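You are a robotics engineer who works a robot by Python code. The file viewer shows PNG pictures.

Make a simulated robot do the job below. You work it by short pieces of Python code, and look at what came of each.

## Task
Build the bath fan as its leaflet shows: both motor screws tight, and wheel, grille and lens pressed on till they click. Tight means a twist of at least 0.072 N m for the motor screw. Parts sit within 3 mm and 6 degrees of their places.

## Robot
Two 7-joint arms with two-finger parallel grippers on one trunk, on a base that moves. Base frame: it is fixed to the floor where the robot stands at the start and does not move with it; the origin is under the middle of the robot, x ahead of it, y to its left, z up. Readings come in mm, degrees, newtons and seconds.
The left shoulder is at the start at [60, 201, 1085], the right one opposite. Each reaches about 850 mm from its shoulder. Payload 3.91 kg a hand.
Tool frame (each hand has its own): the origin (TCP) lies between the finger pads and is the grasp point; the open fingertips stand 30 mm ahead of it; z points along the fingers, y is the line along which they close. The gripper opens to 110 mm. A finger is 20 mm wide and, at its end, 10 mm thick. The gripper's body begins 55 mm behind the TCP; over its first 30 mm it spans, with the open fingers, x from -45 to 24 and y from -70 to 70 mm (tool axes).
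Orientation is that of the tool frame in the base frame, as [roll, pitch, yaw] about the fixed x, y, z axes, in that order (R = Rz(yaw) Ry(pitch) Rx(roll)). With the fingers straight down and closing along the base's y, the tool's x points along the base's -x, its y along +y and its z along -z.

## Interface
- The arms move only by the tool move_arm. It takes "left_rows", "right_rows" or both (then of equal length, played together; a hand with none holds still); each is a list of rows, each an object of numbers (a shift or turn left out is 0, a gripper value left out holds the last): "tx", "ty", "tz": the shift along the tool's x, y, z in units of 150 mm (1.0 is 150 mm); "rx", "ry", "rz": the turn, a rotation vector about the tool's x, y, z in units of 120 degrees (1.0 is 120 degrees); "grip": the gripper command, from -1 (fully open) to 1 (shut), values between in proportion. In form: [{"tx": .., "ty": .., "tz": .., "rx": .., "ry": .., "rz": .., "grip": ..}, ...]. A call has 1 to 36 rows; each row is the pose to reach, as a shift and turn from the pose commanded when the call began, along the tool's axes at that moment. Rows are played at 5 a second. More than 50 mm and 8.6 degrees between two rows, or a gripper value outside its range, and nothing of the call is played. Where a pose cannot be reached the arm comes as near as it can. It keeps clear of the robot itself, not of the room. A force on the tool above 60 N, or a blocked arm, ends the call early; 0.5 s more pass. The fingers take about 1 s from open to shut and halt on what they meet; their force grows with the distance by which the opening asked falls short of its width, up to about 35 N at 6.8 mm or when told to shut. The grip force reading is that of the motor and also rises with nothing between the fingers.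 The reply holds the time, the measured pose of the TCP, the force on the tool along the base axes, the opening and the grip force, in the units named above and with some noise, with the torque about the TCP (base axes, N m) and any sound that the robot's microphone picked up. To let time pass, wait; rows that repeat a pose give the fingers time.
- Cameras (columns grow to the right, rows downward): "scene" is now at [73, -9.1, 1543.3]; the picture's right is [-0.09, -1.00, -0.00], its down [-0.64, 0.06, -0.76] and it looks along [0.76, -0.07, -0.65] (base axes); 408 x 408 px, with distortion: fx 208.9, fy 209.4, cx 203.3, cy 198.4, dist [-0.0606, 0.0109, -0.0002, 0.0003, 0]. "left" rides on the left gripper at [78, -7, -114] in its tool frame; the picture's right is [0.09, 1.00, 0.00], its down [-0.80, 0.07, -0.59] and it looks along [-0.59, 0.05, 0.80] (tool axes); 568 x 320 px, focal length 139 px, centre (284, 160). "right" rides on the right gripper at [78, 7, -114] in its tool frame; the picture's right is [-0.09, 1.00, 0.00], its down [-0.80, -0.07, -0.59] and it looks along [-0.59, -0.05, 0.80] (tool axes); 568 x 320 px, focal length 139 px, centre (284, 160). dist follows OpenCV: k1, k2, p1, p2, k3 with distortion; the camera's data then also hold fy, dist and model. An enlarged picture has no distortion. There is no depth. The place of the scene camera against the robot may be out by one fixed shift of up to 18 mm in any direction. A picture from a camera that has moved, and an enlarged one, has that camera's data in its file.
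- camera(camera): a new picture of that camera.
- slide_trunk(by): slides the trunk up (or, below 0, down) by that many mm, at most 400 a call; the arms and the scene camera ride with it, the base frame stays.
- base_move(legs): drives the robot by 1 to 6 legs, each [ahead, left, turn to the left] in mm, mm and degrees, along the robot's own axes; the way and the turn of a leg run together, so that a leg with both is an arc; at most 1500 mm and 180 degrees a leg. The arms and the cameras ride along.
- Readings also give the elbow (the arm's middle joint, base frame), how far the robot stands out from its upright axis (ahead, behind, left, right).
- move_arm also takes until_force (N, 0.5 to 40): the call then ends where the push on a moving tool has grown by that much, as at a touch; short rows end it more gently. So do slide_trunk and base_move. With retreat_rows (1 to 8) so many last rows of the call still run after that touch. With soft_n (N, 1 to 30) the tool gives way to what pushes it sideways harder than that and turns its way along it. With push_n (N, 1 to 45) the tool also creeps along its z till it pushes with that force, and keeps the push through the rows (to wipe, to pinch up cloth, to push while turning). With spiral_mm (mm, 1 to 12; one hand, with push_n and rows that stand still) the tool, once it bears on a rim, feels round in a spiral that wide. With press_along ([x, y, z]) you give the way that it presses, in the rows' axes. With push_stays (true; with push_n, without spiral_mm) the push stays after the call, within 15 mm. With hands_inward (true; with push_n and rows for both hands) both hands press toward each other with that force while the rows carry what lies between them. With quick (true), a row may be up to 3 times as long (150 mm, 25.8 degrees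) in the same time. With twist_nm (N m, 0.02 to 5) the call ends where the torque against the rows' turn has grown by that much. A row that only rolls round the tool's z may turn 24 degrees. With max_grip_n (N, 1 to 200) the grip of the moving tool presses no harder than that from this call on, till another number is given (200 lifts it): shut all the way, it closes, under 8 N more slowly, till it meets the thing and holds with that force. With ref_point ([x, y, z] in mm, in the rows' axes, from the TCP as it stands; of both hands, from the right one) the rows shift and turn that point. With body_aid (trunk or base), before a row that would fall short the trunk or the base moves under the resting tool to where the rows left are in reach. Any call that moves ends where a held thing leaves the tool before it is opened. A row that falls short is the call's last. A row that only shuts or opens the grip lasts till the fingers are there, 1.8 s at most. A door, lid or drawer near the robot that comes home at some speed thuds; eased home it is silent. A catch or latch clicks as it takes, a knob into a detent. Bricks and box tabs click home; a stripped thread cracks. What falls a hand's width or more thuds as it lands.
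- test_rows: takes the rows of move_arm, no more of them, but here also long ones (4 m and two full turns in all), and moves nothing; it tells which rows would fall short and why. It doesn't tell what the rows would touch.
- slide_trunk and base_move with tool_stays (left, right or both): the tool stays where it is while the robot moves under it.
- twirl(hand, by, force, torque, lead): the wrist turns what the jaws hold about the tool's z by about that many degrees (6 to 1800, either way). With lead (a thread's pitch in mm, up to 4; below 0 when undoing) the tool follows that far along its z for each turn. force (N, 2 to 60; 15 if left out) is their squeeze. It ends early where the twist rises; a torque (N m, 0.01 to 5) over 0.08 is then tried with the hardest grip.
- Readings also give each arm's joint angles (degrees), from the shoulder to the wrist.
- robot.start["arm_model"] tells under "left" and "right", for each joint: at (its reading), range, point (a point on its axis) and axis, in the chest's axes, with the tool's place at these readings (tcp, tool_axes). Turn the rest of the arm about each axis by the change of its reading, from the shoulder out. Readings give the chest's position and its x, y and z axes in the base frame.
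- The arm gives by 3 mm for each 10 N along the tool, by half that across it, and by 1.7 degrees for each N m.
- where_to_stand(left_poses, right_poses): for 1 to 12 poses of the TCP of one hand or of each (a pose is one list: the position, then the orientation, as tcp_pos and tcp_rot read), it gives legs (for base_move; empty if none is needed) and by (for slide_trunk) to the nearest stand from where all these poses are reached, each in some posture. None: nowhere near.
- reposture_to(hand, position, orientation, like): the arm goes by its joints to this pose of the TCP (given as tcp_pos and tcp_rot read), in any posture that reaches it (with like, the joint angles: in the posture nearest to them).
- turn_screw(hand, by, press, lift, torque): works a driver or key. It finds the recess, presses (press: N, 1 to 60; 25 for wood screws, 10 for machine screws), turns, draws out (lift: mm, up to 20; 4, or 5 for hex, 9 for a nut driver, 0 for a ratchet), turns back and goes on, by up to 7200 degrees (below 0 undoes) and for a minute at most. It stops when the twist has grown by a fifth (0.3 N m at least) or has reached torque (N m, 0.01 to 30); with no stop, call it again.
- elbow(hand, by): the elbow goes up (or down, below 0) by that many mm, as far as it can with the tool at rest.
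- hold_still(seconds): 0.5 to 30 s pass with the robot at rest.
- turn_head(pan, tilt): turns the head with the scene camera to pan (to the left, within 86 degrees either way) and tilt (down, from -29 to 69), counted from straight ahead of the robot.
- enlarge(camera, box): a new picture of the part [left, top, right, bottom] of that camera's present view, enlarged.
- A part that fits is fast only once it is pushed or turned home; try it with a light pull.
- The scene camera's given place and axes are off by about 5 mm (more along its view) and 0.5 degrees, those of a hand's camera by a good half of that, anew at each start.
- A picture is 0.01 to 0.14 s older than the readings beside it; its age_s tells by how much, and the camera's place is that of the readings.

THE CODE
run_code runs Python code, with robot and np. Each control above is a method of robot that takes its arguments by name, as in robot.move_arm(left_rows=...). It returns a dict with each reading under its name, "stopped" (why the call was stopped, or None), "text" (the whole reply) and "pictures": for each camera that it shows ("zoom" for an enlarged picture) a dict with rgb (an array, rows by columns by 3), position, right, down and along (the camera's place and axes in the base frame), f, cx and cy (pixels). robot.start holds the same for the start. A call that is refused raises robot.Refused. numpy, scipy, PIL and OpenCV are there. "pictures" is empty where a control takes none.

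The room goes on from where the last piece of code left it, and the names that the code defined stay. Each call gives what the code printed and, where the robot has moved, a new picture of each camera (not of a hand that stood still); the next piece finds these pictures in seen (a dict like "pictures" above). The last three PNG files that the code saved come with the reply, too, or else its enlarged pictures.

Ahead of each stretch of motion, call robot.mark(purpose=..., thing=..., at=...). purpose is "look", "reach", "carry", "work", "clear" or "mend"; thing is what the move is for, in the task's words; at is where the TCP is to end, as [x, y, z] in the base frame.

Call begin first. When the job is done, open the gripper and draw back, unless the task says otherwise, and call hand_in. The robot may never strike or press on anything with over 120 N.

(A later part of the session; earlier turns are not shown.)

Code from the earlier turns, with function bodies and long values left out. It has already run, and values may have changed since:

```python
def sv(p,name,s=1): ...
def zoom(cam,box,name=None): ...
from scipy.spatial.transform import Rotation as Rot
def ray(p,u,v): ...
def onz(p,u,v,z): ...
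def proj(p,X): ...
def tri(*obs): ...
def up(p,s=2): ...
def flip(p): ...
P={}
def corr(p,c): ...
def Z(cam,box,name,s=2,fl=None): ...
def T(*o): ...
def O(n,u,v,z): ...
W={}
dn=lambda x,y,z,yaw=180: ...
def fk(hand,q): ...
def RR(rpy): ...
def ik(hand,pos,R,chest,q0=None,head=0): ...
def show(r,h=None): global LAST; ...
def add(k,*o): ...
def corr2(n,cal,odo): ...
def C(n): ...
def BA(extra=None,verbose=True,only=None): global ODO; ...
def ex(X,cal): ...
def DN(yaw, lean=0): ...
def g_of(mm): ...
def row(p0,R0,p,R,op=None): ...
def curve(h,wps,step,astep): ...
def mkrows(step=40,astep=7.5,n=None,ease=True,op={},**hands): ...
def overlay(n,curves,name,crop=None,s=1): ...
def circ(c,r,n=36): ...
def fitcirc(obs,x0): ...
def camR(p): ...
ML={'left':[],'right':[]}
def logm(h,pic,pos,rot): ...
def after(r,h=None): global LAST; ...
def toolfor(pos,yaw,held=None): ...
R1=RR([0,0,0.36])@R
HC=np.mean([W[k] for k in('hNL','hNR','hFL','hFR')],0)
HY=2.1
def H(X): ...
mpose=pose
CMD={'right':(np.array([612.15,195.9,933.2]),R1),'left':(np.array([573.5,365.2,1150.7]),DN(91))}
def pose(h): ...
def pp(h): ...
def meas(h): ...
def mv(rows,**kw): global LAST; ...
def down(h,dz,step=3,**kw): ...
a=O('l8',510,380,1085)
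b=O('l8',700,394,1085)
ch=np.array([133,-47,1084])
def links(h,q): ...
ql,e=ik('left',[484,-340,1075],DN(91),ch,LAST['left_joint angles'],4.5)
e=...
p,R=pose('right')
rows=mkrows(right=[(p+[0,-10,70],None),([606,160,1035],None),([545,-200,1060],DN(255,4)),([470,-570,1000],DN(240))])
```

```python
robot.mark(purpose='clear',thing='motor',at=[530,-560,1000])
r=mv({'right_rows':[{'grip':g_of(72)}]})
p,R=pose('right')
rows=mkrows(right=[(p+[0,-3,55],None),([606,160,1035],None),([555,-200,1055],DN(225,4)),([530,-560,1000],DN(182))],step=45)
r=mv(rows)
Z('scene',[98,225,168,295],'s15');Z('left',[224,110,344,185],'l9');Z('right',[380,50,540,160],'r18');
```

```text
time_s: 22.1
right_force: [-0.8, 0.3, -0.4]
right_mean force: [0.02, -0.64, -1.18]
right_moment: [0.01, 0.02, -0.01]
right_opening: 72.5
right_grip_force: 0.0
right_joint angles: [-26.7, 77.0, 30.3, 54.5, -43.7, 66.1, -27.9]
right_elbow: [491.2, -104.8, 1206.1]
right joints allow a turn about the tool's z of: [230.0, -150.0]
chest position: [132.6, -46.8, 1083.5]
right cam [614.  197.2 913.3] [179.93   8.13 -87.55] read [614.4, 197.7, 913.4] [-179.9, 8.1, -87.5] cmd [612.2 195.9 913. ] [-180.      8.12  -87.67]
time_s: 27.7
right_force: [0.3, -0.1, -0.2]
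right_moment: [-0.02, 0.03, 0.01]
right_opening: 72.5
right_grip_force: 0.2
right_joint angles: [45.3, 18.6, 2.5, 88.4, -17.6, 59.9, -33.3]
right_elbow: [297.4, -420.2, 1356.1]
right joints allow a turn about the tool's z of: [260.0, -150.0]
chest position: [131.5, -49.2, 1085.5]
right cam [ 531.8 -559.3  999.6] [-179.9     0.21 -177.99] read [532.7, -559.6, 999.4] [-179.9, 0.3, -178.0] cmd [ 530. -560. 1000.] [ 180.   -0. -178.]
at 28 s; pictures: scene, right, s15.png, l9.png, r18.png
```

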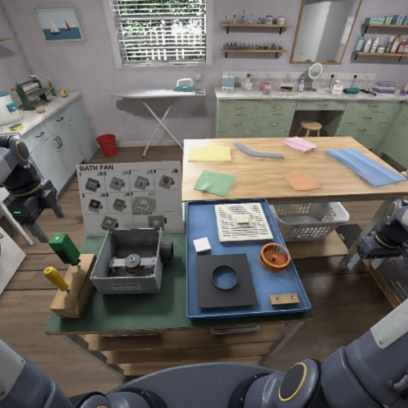

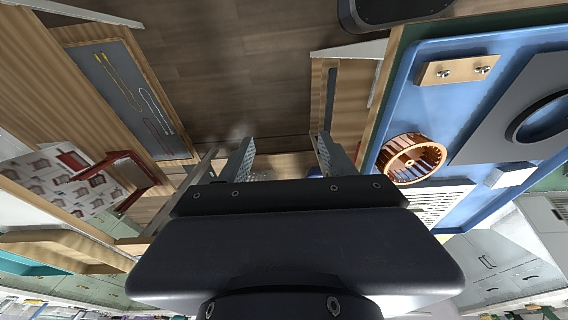

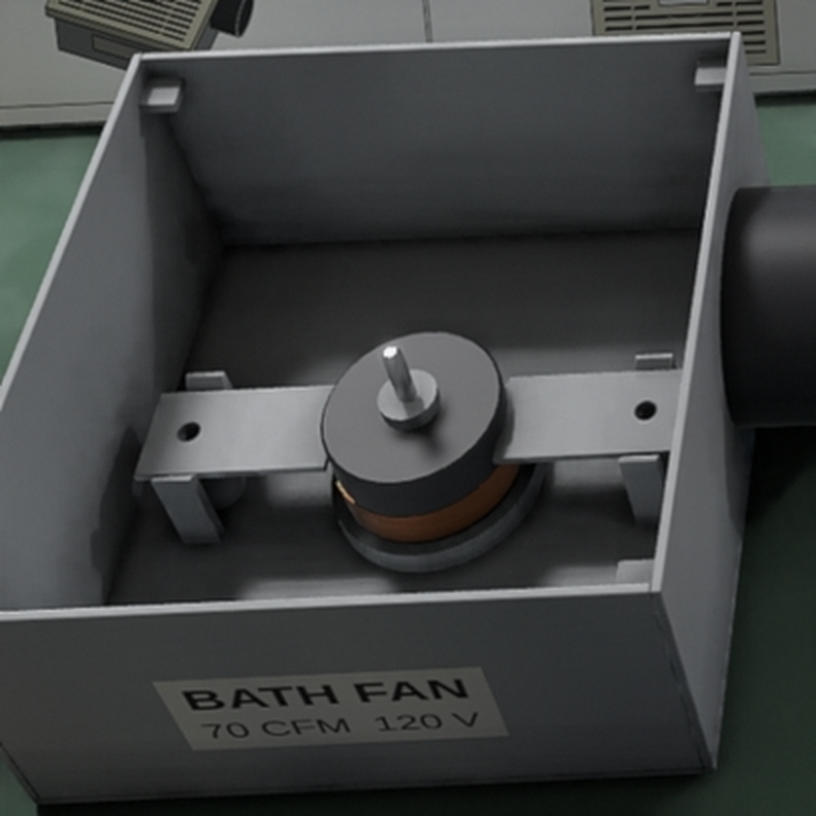

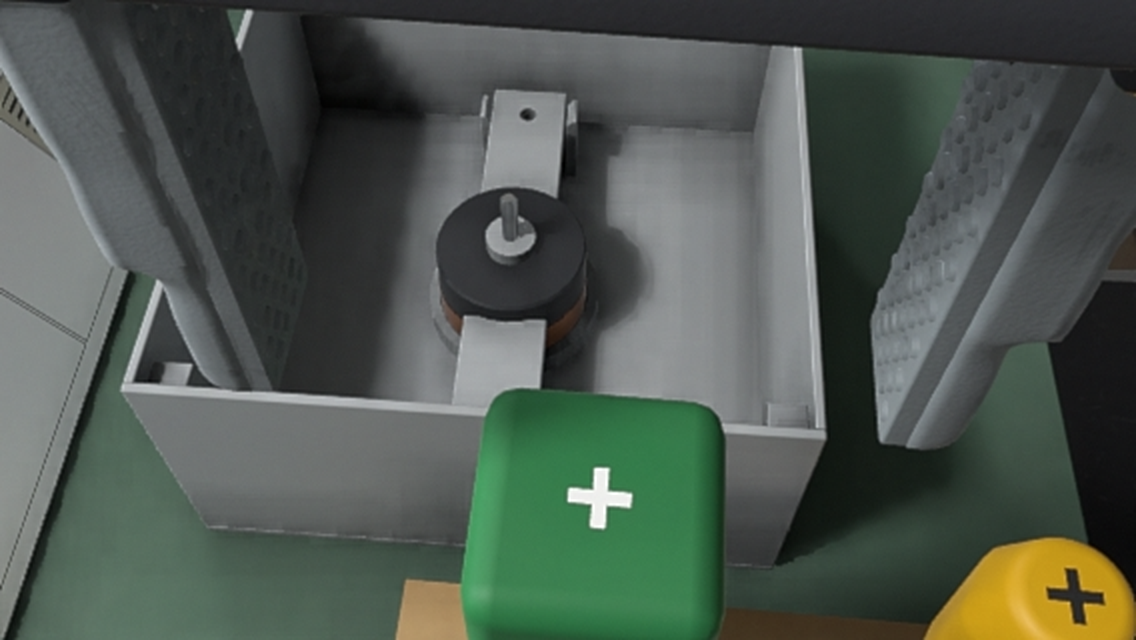

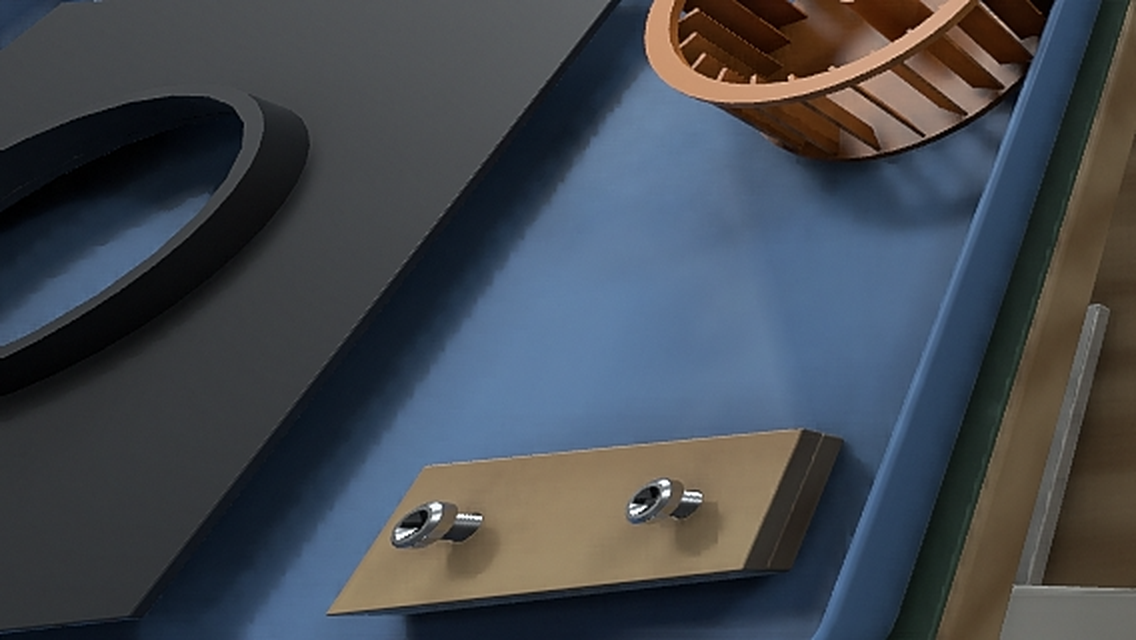

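```python
def tp(n):
    h={'l':'left','r':'right'}[n[0]];pic=P[n];Rc=camR(pic)
    t=np.mean([m[0] for m in ML[h]],0); Rm=Rot.from_matrix([m[1] for m in ML[h]]).mean().as_matrix()
    return pic['position']+Rc@t,Rc@Rm
def OT(n,u,v,z):
    p,R=tp(n);o,d=ray(C(n),u,v);o=R.T@(o-p);d=R.T@d;return (o+d*(z-o[2])/d[2]).round(2)
print(tp('l8')[0],tp('l9')[0])
print('tips',OT('l9',277,389,30),OT('l9',880,442,30),'cross',OT('l8',601,488,64.3),OT('l9',600,497,65.3),O('l9',600,497,1087.1))
print(T(('l9',527,114),('s15',646,410)),T(('l9',511,237),('s15',408,396)),T(('l9',508,198),('s15',390,353)))
pp('left')
```

```text
[ 574.30730084  365.7083829  1151.50585403] [ 575.24653767  364.56176772 1150.60513996]
tips [ 8.33 40.56 30.  ] [  8.66 -41.91  30.  ] cross [ 3.75 -4.89 64.3 ] [ 4.88 -4.84 65.3 ] [ 570.2  370.3 1087.1]
(array([617.6, 126.8, 896.3]), [0.0, 0.0]) (array([614. , 198.9, 910.7]), [0.2, 0.2]) (array([614.1, 198.9, 934.3]), [0.0, 0.0])
left cam [ 575.2  364.6 1150.6] [-1.7988e+02 -1.7000e-01  9.1040e+01] read [574.3, 364.9, 1151.9] [-179.9, -0.1, 91.0] cmd [ 573.5  365.2 1150.7] [180.   0.  91.]
at 28 s; pictures: none, as the robot has not moved
```

```python
p,R=pose('left')
pd=p+R@[4.9,-4.2,0];pd[2]=1052
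robot.mark(purpose='reach',thing='electric driver',at=pd.round().tolist())
r=mv(mkrows(left=[(pd+[0,0,60],DN(92)),(pd,None)],step=28,op={'left':60}))
Z('left',[184,70,384,190],'l10');Z('scene',[20,190,120,310],'s16');
```

```text
time_s: 30.0
left_force: [0.2, -0.7, -0.4]
left_moment: [0.0, 0.03, -0.01]
left_opening: 60.2
left_grip_force: 0.1
left_joint angles: [8.1, 22.1, -9.2, 84.5, -17.1, 68.8, -103.9]
left_elbow: [287.8, 293.0, 1371.0]
left joints allow a turn about the tool's z of: [70.0, -330.0]
chest position: [131.5, -49.1, 1085.5]
left cam [ 569.5  371.2 1053.7] [-179.76   -0.19   91.89] read [569.7, 371.1, 1053.3] [-179.8, -0.2, 91.7] cmd [ 569.2  370.  1052. ] [-180.    0.   92.]
at 30 s; pictures: scene, left, l10.png, s16.png
```

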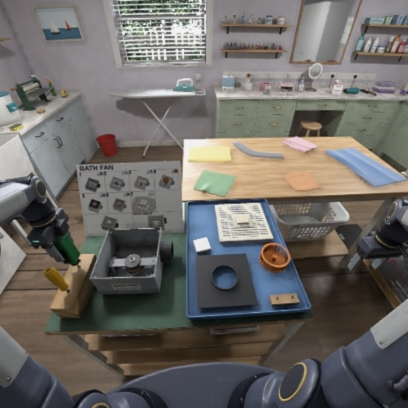

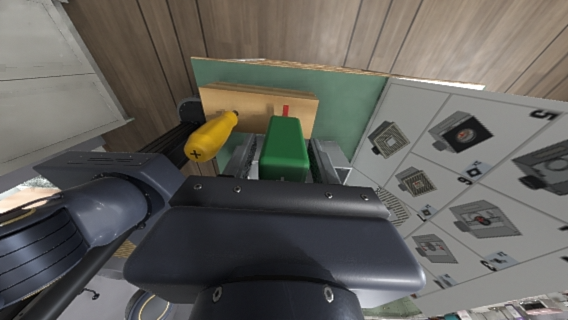

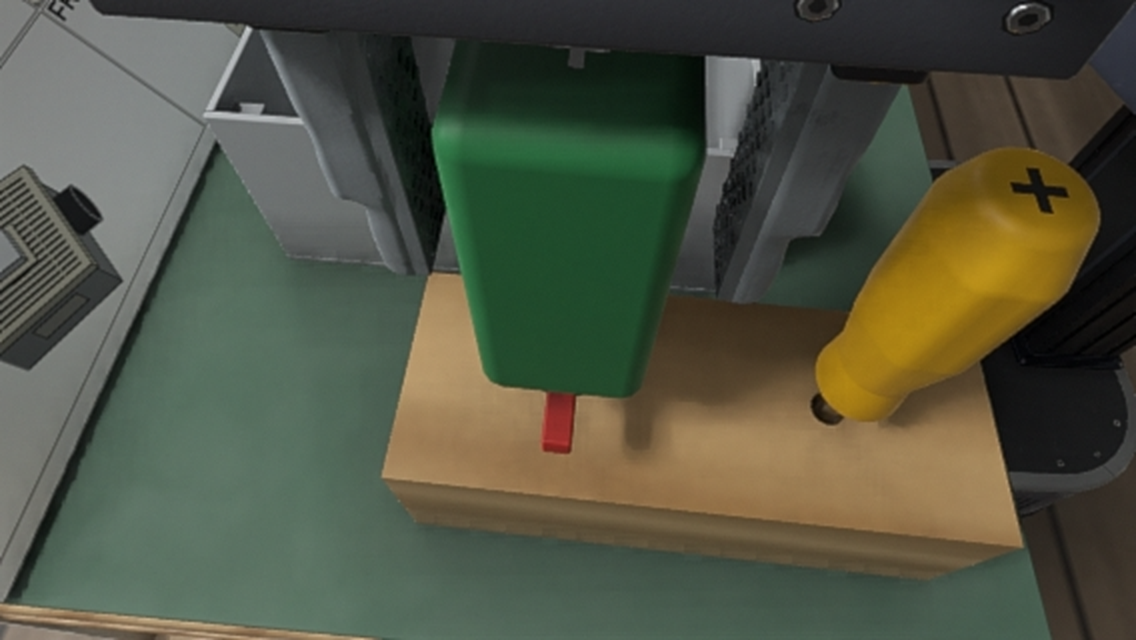

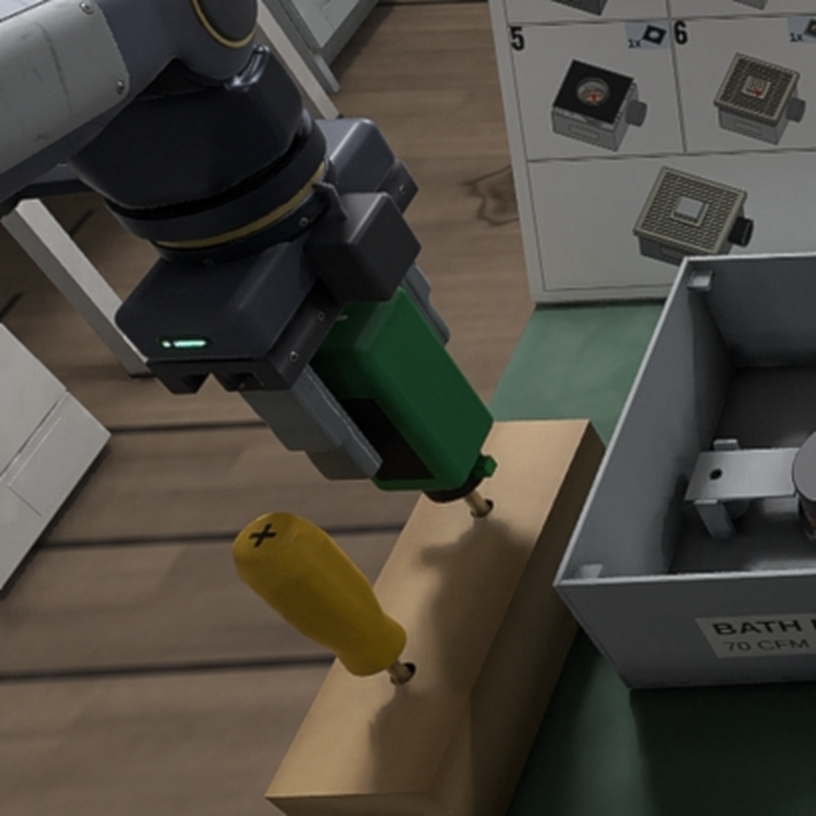

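```python
print('cross',OT('l10',577,48,-34),'tips',OT('l10',425,275,30),OT('l10',720,298,30),'body bottom',OT('l10',484,380,76),OT('l10',640,394,76))
r=mv({'left_rows':[{'grip':1}]})
DRV_HOME=pose('left')
Z('left',[184,70,384,190],'l11');Z('scene',[20,190,120,310],'s17')
robot.mark(purpose='carry',thing='electric driver',at=[569,370,1172])
p,R=pose('left')
r=mv(mkrows(left=[(p+[0,0,120],None)],step=25))
Z('left',[184,70,384,190],'l12');Z('scene',[5,180,105,290],'s18');Z('left',[254,90,314,130],'l13');
```

```text
cross [  0.05  -0.23 -34.  ] tips [ 8.94 31.59 30.  ] [  8.47 -32.88  30.  ] body bottom [14.91 21.51 76.  ] [ 14.83 -19.68  76.  ]
time_s: 31.3
left_force: [2.0, 0.4, 0.4]
left_mean force: [0.97, 0.11, 0.45]
left_moment: [0.03, -0.26, 0.07]
left_opening: 41.8
left_grip_force: 35.1
left_joint angles: [8.1, 21.9, -9.2, 84.9, -17.3, 68.1, -103.7]
left_elbow: [286.1, 289.6, 1375.9]
left joints allow a turn about the tool's z of: [70.0, -330.0]
chest position: [131.7, -49.2, 1085.6]
left cam [ 570.4  371.5 1053.2] [179.8   -0.34  91.87] read [570.7, 370.8, 1053.4] [179.7, -0.3, 91.8] cmd [ 569.2  370.  1052. ] [-180.    0.   92.]
time_s: 33.1
left_force: [0.3, 0.4, -3.3]
left_moment: [0.0, 0.01, 0.02]
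left_opening: 41.9
left_grip_force: 34.8
left_joint angles: [4.1, 18.2, -7.4, 68.8, -17.8, 89.3, -104.4]
left_elbow: [268.6, 283.3, 1382.6]
left joints allow a turn about the tool's z of: [70.0, -320.0]
chest position: [131.6, -49.0, 1085.5]
left cam [ 569.6  371.6 1173.2] [-179.78   -0.39   91.87] read [570.1, 370.9, 1174.2] [-179.7, -0.4, 91.8] cmd [ 569.2  370.  1172. ] [-180.    0.   92.]
at 33 s; pictures: scene, left, l12.png, s18.png, l13.png
```

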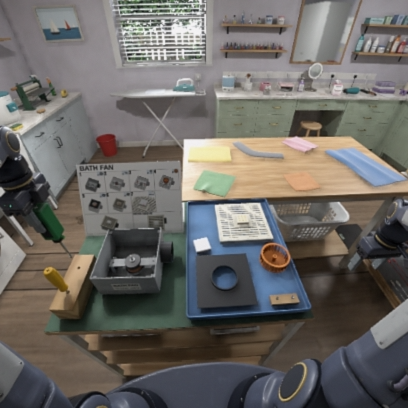

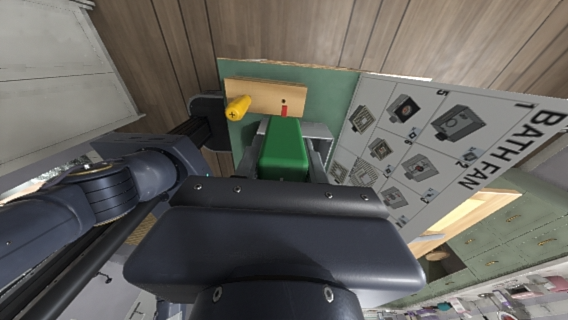

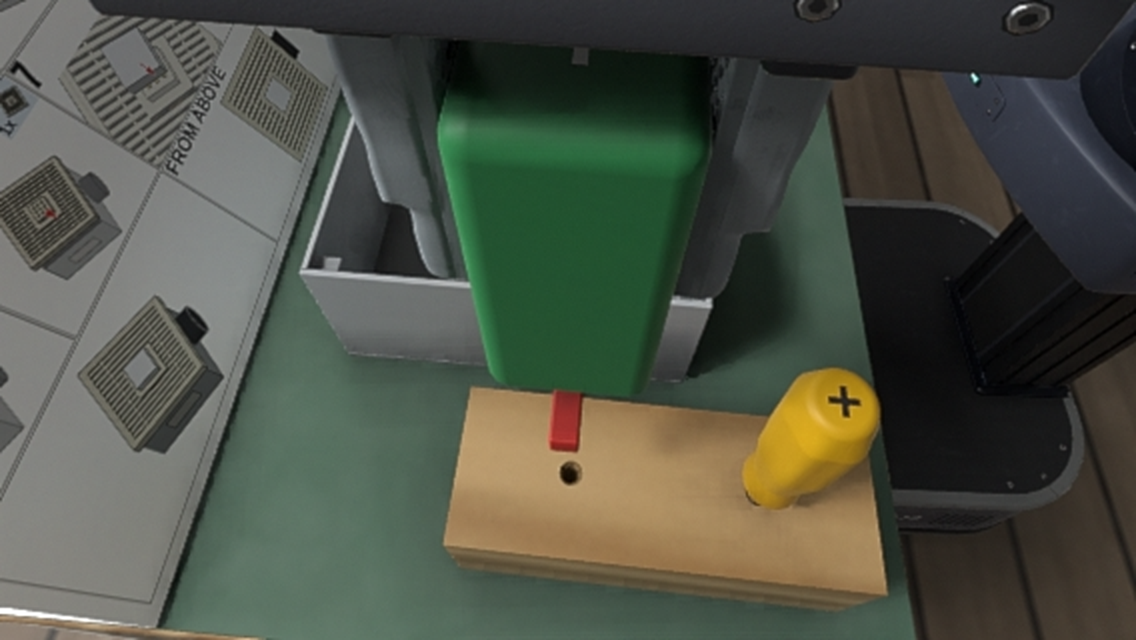

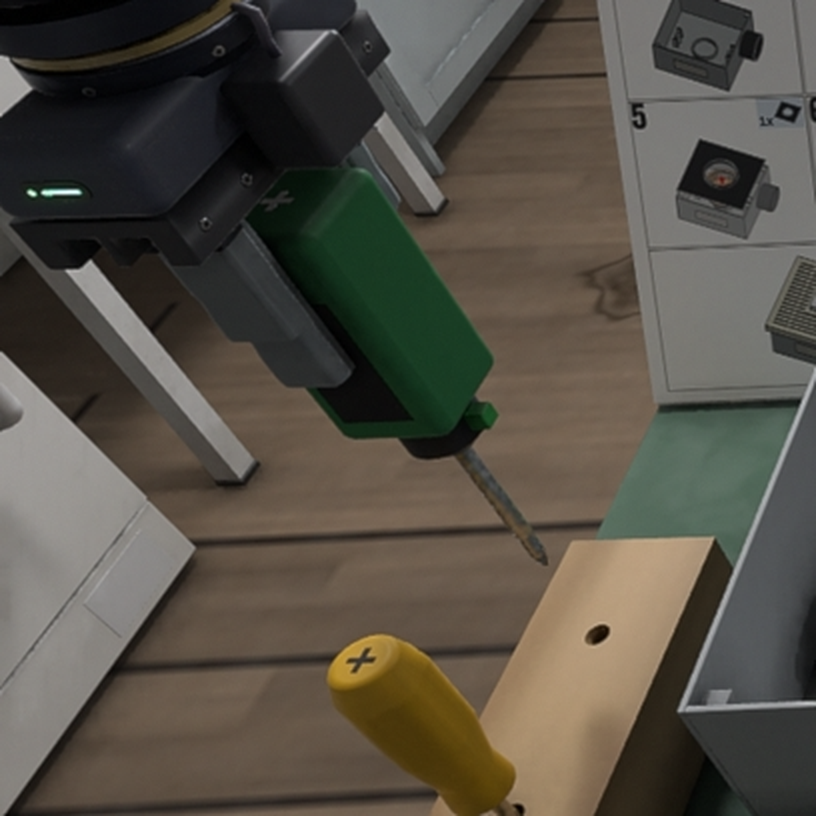

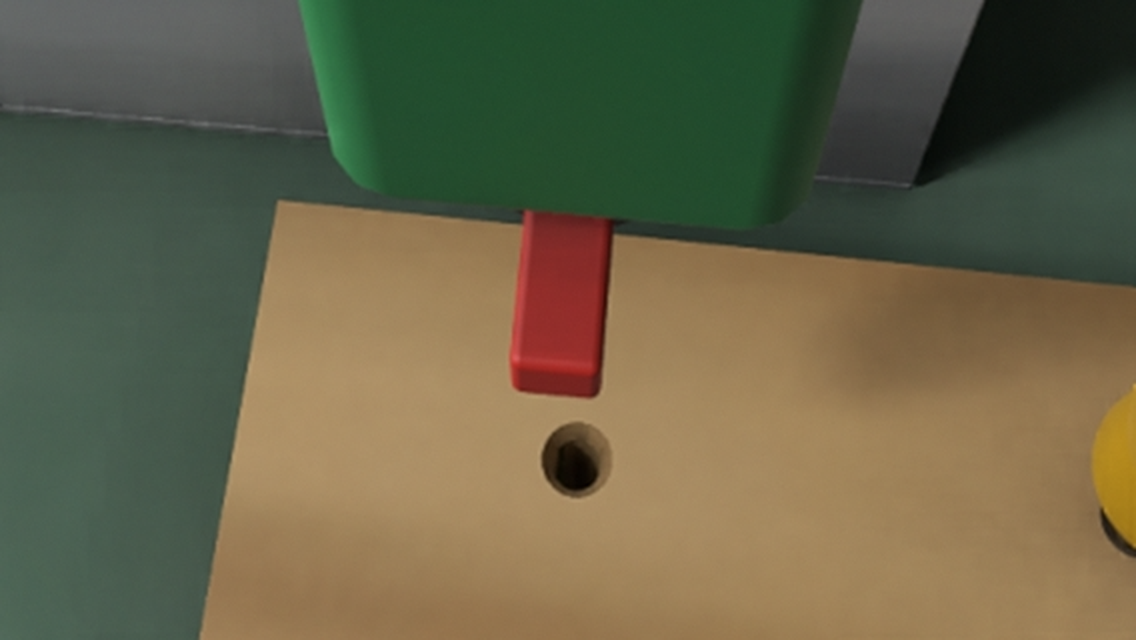

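```python
print('hole',O('s18',597,634,930.1),O('l13',577,459,930.1),T(('s18',597,634),('l13',577,459)))
for z in (985,990,995,1000,1005): print(O('s18',547,565,z))
for z in (1070,1075,1080,1085):print('shaft root',O('s18',463,452,z))
for z in (1200,1205,1210): print('top',O('s18',276,201,z))
print('screws',T(('r18',412,526),('s10',611,541)),T(('r18',647,502),('s10',718,535)))
rows=mkrows(left=[([505,90,1175],None),([482,-200,1125],None),([481.5,-290,1085],None)])
print(len(rows['left_rows']),robot.test_rows(**rows)['text'])
```

```text
hole [568.4 368.6 930.1] [567.8 368.6 930.1] (array([568. , 368.6, 930.4]), [0.3, 0.3])
[569.8 369.4 985. ]
[566.5 365.7 990. ]
[563.1 362.  995. ]
[ 559.8  358.3 1000. ]
[ 556.5  354.5 1005. ]
shaft root [ 567.   366.2 1070. ]
shaft root [ 563.1  361.9 1075. ]
shaft root [ 559.2  357.5 1080. ]
shaft root [ 555.3  353.2 1085. ]
top [ 577.7  378.2 1200. ]
top [ 572.2  372.1 1205. ]
top [ 566.8  366.  1210. ]
screws (array([ 480.3, -289.5,  891.1]), [0.5, 0.5]) (array([ 482.7, -339.6,  890.6]), [0.5, 0.5])
20 every row is in reach
at 33 s; pictures: scene
```

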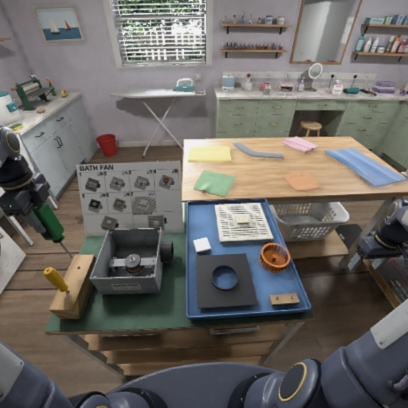

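```python
robot.mark(purpose='reach',thing='motor screw',at=[481,-290,1088])
rows=mkrows(left=[([512,90,1178],None),([483,-230,1122],None),([481,-290,1088],None)])
r=mv(rows)
Z('right',[425,45,525,105],'r19');Z('scene',[255,270,315,330],'s19');Z('left',[244,85,324,135],'l14');
```

```text
time_s: 38.0
left_force: [-0.4, 0.3, -2.7]
left_moment: [0.01, 0.03, -0.02]
left_opening: 41.9
left_grip_force: 34.9
left_joint angles: [-56.8, 61.1, 12.5, 54.2, -19.3, 84.5, -23.1]
left_elbow: [348.2, -4.0, 1322.1]
left joints allow a turn about the tool's z of: [160.0, -220.0]
chest position: [132.6, -51.5, 1085.2]
left cam [ 480.9 -289.4 1087.7] [-1.7982e+02 -3.0000e-02  9.1910e+01] read [481.3, -288.9, 1088.2] [-179.8, -0.1, 91.8] cmd [ 481. -290. 1088.] [-180.    0.   92.]
at 38 s; pictures: scene, left, r19.png, s19.png, l14.png
```

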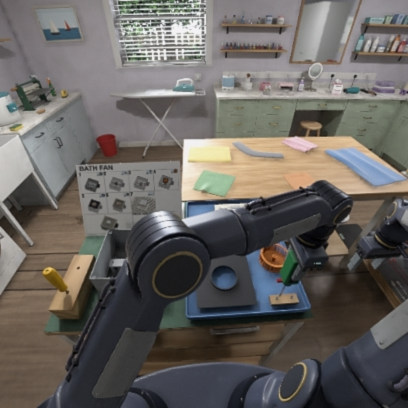

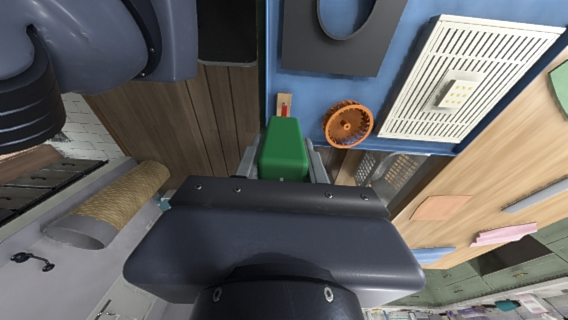

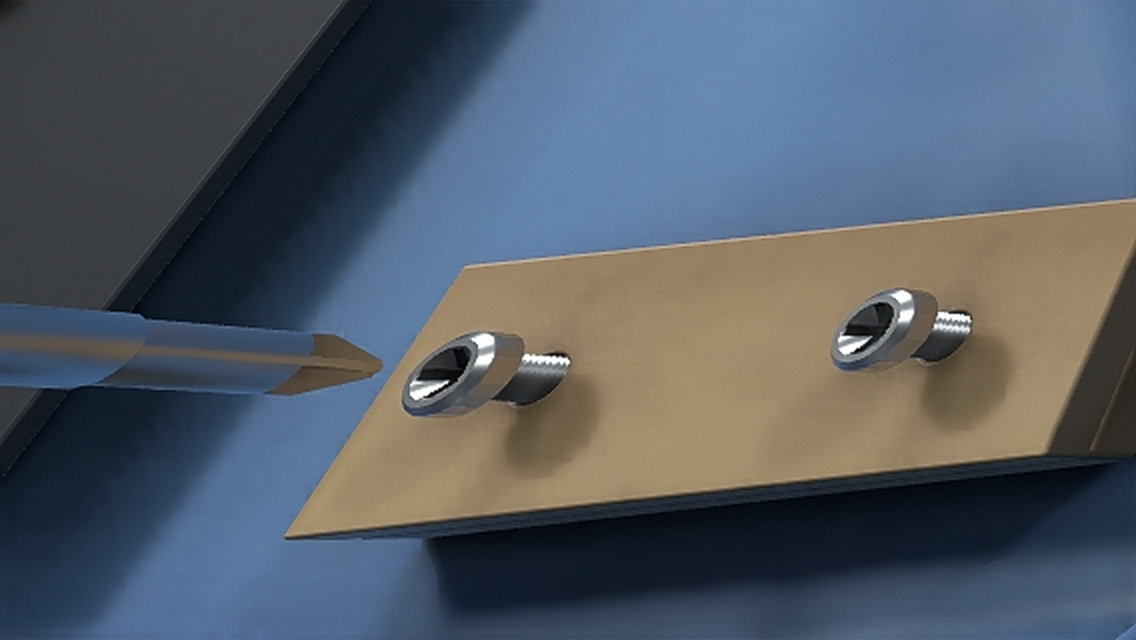

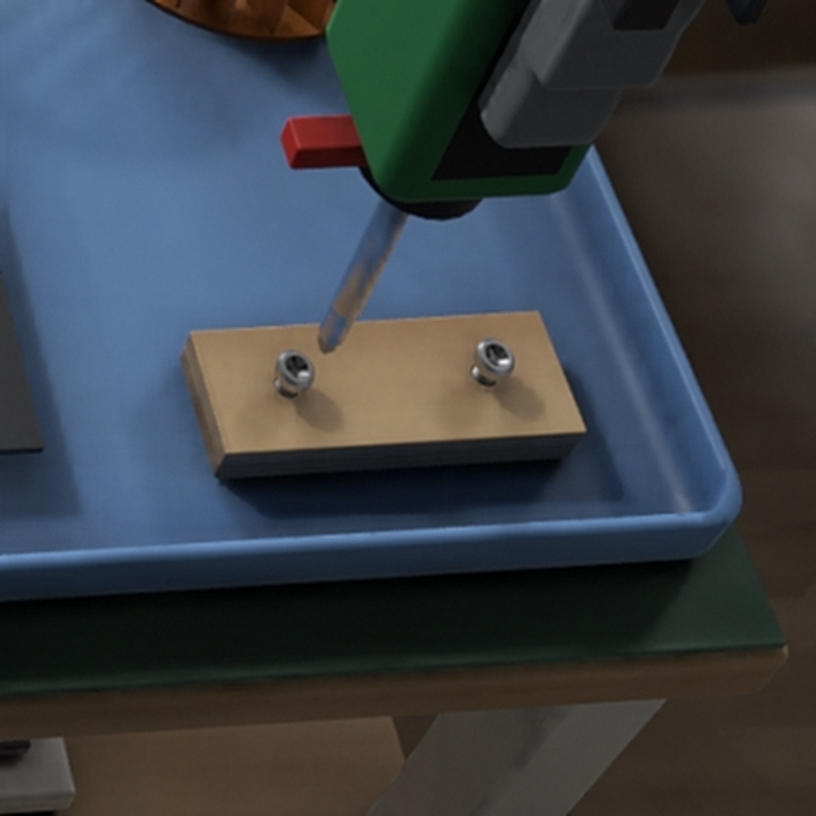

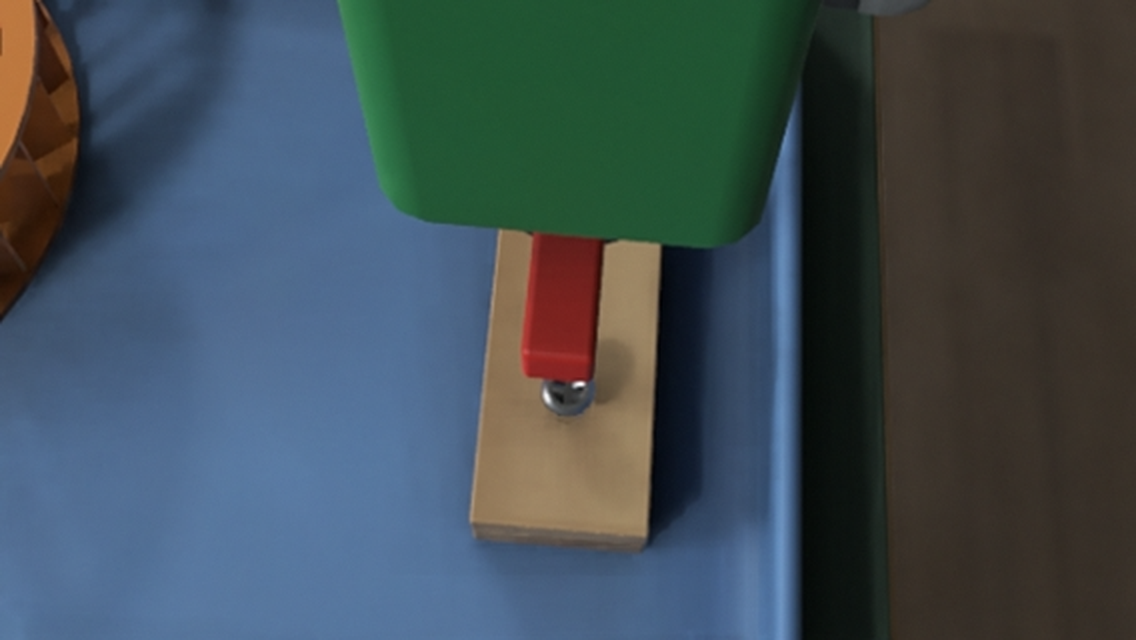

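```python
tip,e=T(('r19',381,366),('s19',327,350));sc,e2=T(('r19',441,377),('s19',295,365));sc2,e3=T(('r19',865,331),('s19',496,353))
print(tip,e,sc,e2,sc2,e3,sc-tip)
print('screw in tool',OT('l14',568,390,197))
# shaft direction from the two views
def pl(n,a,b):
    o,d1=ray(C(n),*a);o,d2=ray(C(n),*b);v=np.cross(d1,d2);return v/np.linalg.norm(v)
d=np.cross(pl('r19',(381,366),(0,345)),pl('s19',(327,350),(393,212)));d/=d[2];print(d)
```

```text
[ 480.4 -295.1  900.4] [0.6, 0.6] [ 480.8 -290.   889.9] [1.3, 1.3] [ 483.1 -340.2  890.3] [1.1, 1.1] [  0.4   5.1 -10.5]
screw in tool [1.60e-01 1.30e-01 1.97e+02]
[-0.0070687   0.02555916  1.        ]
at 38 s; pictures: none, as the robot has not moved
```

```python
p,R=pose('left')
TIP=R.T@(tip-p+[0.2,0,0]);print(TIP)
RD=RR([1.56,0,0])@R
r=mv(mkrows(left=[(p+[0.4,0,-4.5],RD)],n=2,ease=False))
Z('right',[425,45,525,105],'r20');Z('scene',[255,270,315,330],'s20');
```

```text
[ -5.08293342  -0.57774376 187.6       ]
time_s: 38.7
left_force: [-0.2, 0.5, -2.7]
left_moment: [0.0, 0.01, 0.02]
left_opening: 41.9
left_grip_force: 35.0
left_joint angles: [-57.4, 62.2, 12.0, 53.0, -19.8, 85.9, -23.0]
left_elbow: [350.2, -9.3, 1320.0]
left joints allow a turn about the tool's z of: [160.0, -220.0]
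chest position: [132.7, -51.6, 1085.3]
left cam [ 482.6 -289.1 1082.5] [180.    -1.66  91.9 ] read [482.5, -289.6, 1083.3] [180.0, -1.8, 91.8] cmd [ 481.4 -290.  1083.5] [179.95  -1.56  92.  ]
at 39 s; pictures: scene, left, r20.png, s20.png
```

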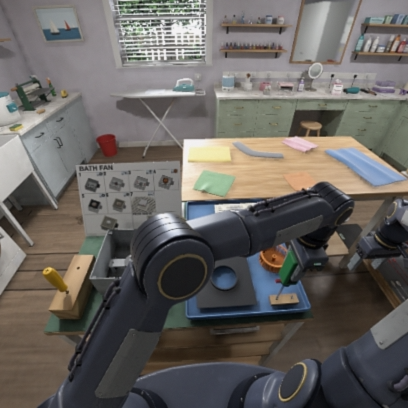

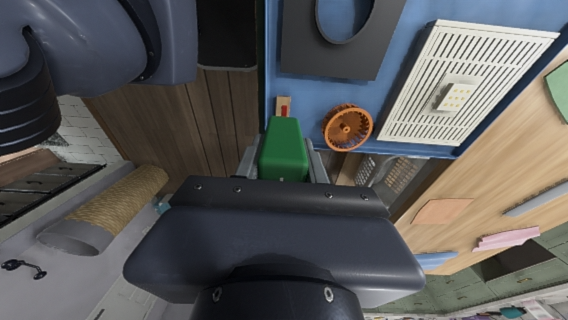

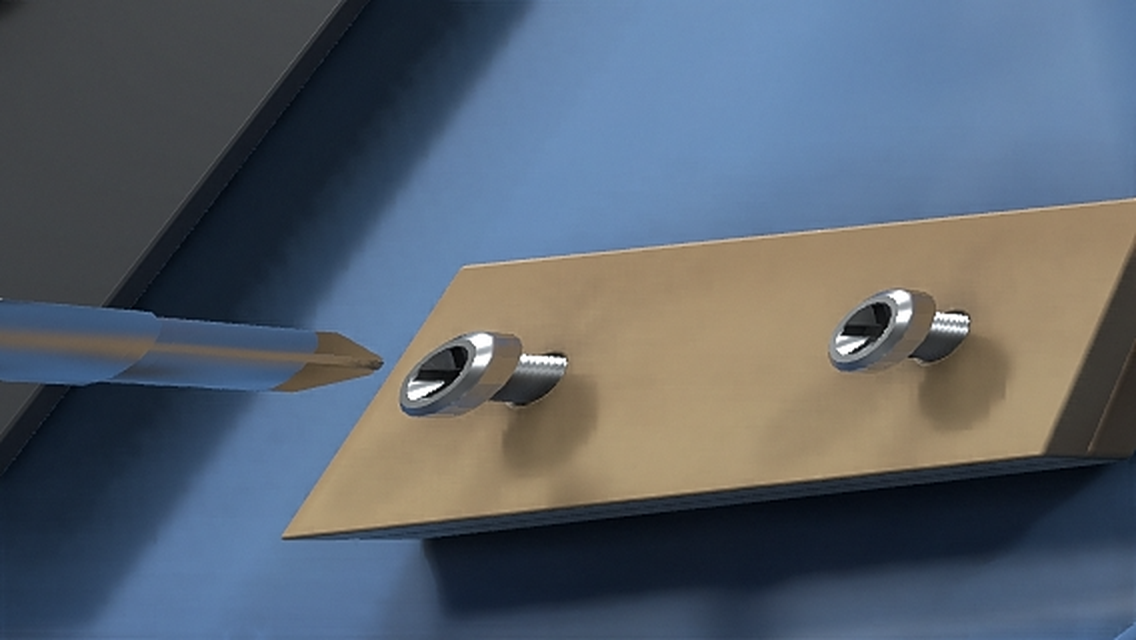

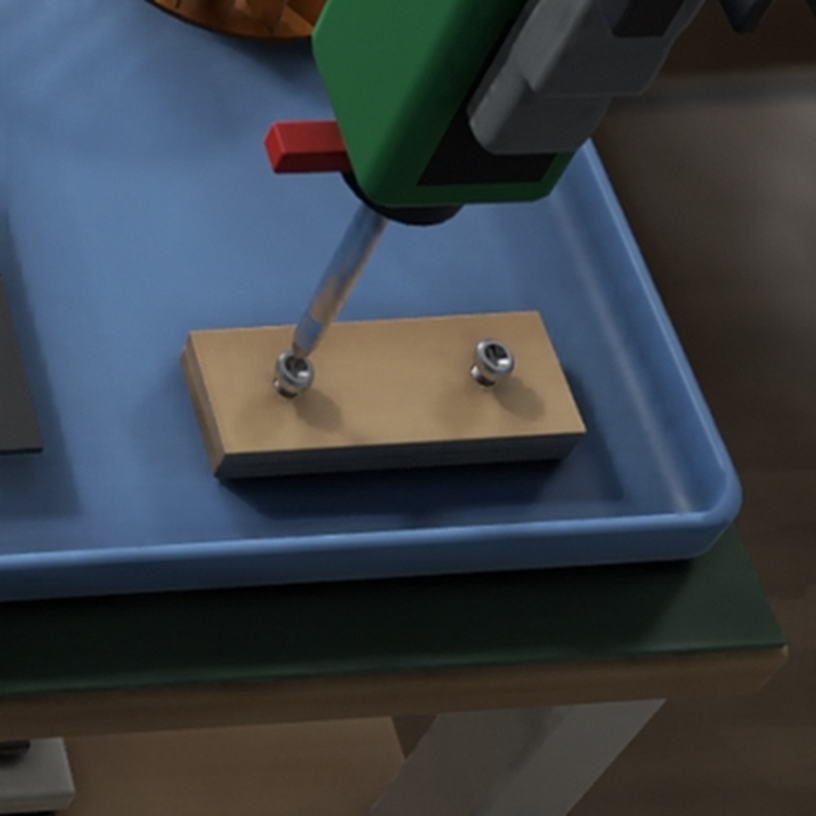

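```python
tip,e=T(('r20',382,364),('s20',299,357));sc,e2=T(('r20',439,377),('s20',295,365));print(tip,sc,sc-tip,e,e2)
PICK1=pose('left')
def ts(**kw):
    m0=meas('left');c0=pose('left')
    r=robot.turn_screw(hand='left',**kw); after(r,'left')
    m1=meas('left');print('moved',(m1[0]-m0[0]).round(1))
    return r
if np.linalg.norm((sc-tip)[:2])<1.6:
    robot.mark(purpose='work',thing='motor screw',at=[481,-290,1095])
    r=ts(by=360,press=6,lift=20)
    Z('right',[425,45,525,105],'r21');Z('scene',[255,270,315,330],'s21');
```

```text
[ 481.  -289.5  895.7] [ 480.8 -290.   890. ] [-0.2 -0.5 -5.7] [0.4, 0.4] [1.3, 1.3]
time_s: 97.9
left_force: [0.3, 0.0, -2.8]
left_mean force: [0.18, -0.01, -3.32]
left_moment: [0.0, 0.02, 0.0]
left_opening: 41.9
left_grip_force: 35.1
left_joint angles: [-58.7, 63.7, 11.6, 44.5, -19.7, 93.8, -24.6]
left_elbow: [347.3, -21.4, 1315.2]
chest position: [132.6, -51.5, 1085.3]
turned: 0.0
stopped: nothing hangs on the bit
left cam [ 487.6 -290.7 1113.7] [-179.87   -3.11   91.9 ] read [486.3, -292.1, 1115.7] [-179.9, -3.1, 91.9] cmd [ 481.4 -290.  1083.5] [179.95  -1.56  92.  ]
moved [ 4.4 -2.  31.8]
at 98 s; pictures: scene, left, r21.png, s21.png
```

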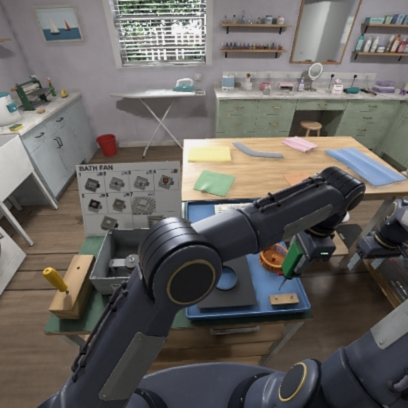

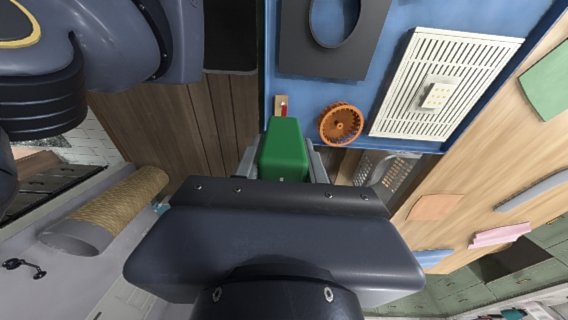

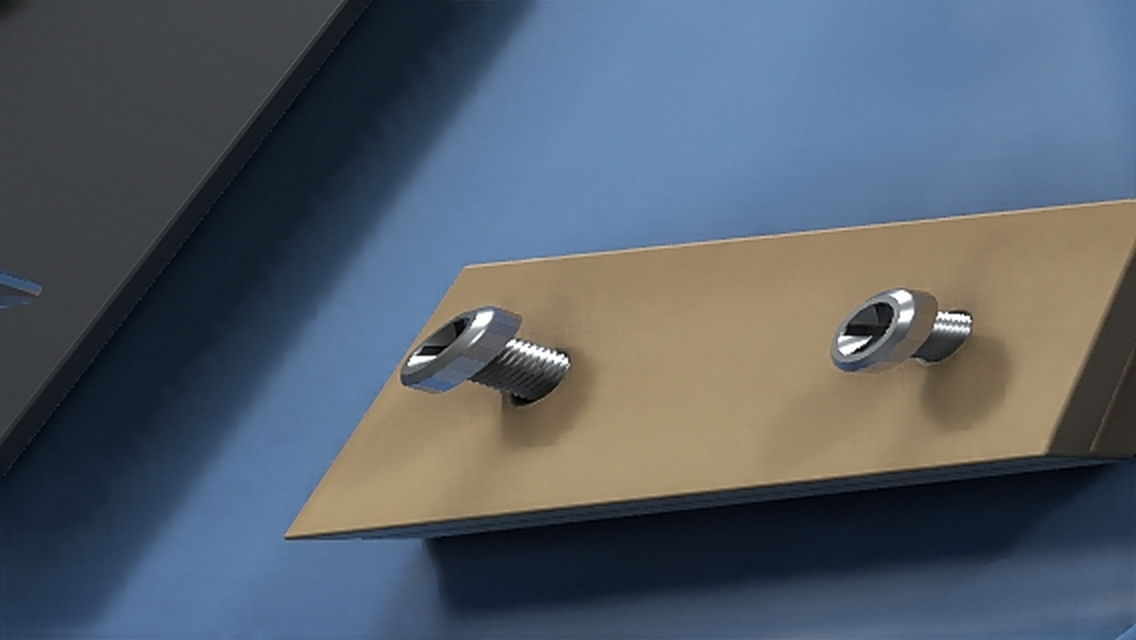

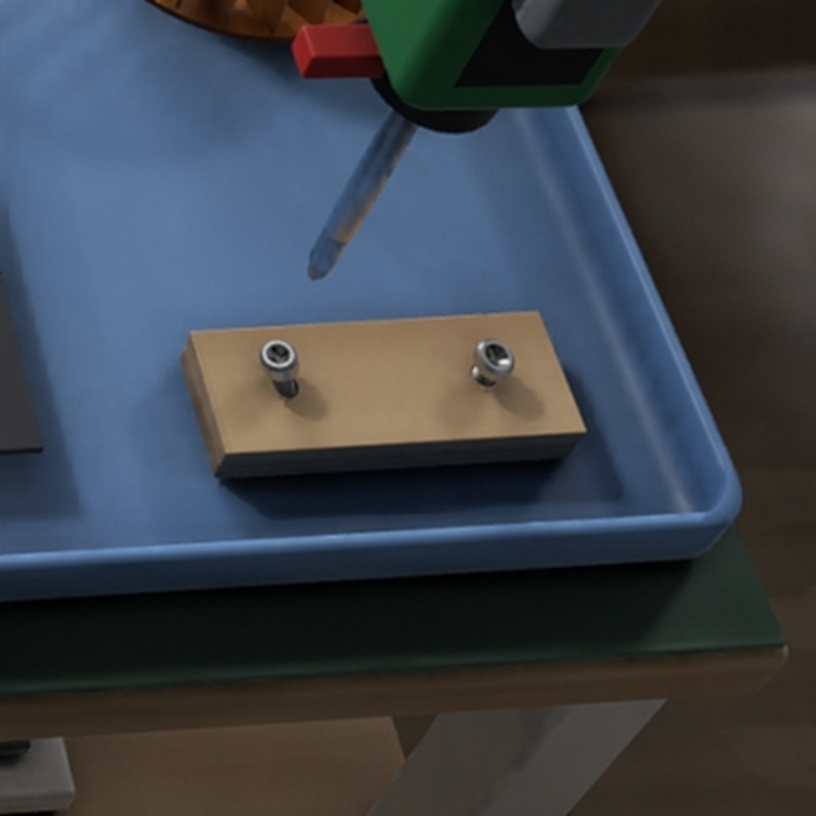

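```python
print(LAST['text'])
tip,e=T(('r21',41,291),('s21',315,279));sc,e2=T(('r21',439,342),('s21',279,353));print(tip,sc,sc-tip,e,e2)
print('hole',T(('r21',541,378),('s21',286,386)),T(('r21',945,337),('s21',483,375)),'screw2',T(('r21',865,331),('s21',496,353)))
Z('right',[465,55,505,82],'r22');Z('right',[468,30,568,110],'r23');Z('left',[244,85,324,135],'l15');
```

```text
time_s: 97.9
left_tcp_pos: [486.3, -292.1, 1115.7]
left_tcp_rot: [-179.9, -3.1, 91.9]
left_force: [0.3, 0.0, -2.8]
left_mean force: [0.18, -0.01, -3.32]
left_moment: [0.0, 0.02, 0.0]
left_opening: 41.9
left_grip_force: 35.1
left_joint angles: [-58.7, 63.7, 11.6, 44.5, -19.7, 93.8, -24.6]
left_elbow: [347.3, -21.4, 1315.2]
right_tcp_pos: [532.8, -560.4, 997.3]
right_tcp_rot: [-180.0, 0.3, -178.0]
right_force: [0.0, 0.0, 0.3]
right_mean force: [0.03, -0.09, 0.1]
right_moment: [-0.01, 0.0, -0.02]
right_opening: 72.5
right_grip_force: 0.0
right_joint angles: [45.2, 18.4, 2.5, 88.6, -17.6, 59.9, -33.1]
right_elbow: [299.8, -417.7, 1362.3]
trunk travel left (down, up): [-529.0, 61.0]
robot x, y, heading: [134.0, -47.0, 4.5]
stands out: [411.0, 287.0, 296.0, 601.0]
chest position: [132.6, -51.5, 1085.3]
chest axes: [[0.9965, 0.0832, -0.0016], [-0.0831, 0.9965, 0.0021], [0.0018, -0.002, 1.0]]
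head pan, tilt: [-5.0, 40.1]
stops so far: 1
turned: 0.0
stopped: nothing hangs on the bit
[ 485.5 -287.2  927.3] [ 484.2 -286.8  889.8] [ -1.3   0.4 -37.5] [0.4, 0.4] [0.9, 0.9]
hole (array([ 480.9, -290.1,  879. ]), [0.9, 0.9]) (array([ 483.1, -339.9,  878.8]), [0.8, 0.8]) screw2 (array([ 483.1, -340.1,  890.3]), [1.1, 1.1])
at 98 s; pictures: r22.png, r23.png, l15.png
```

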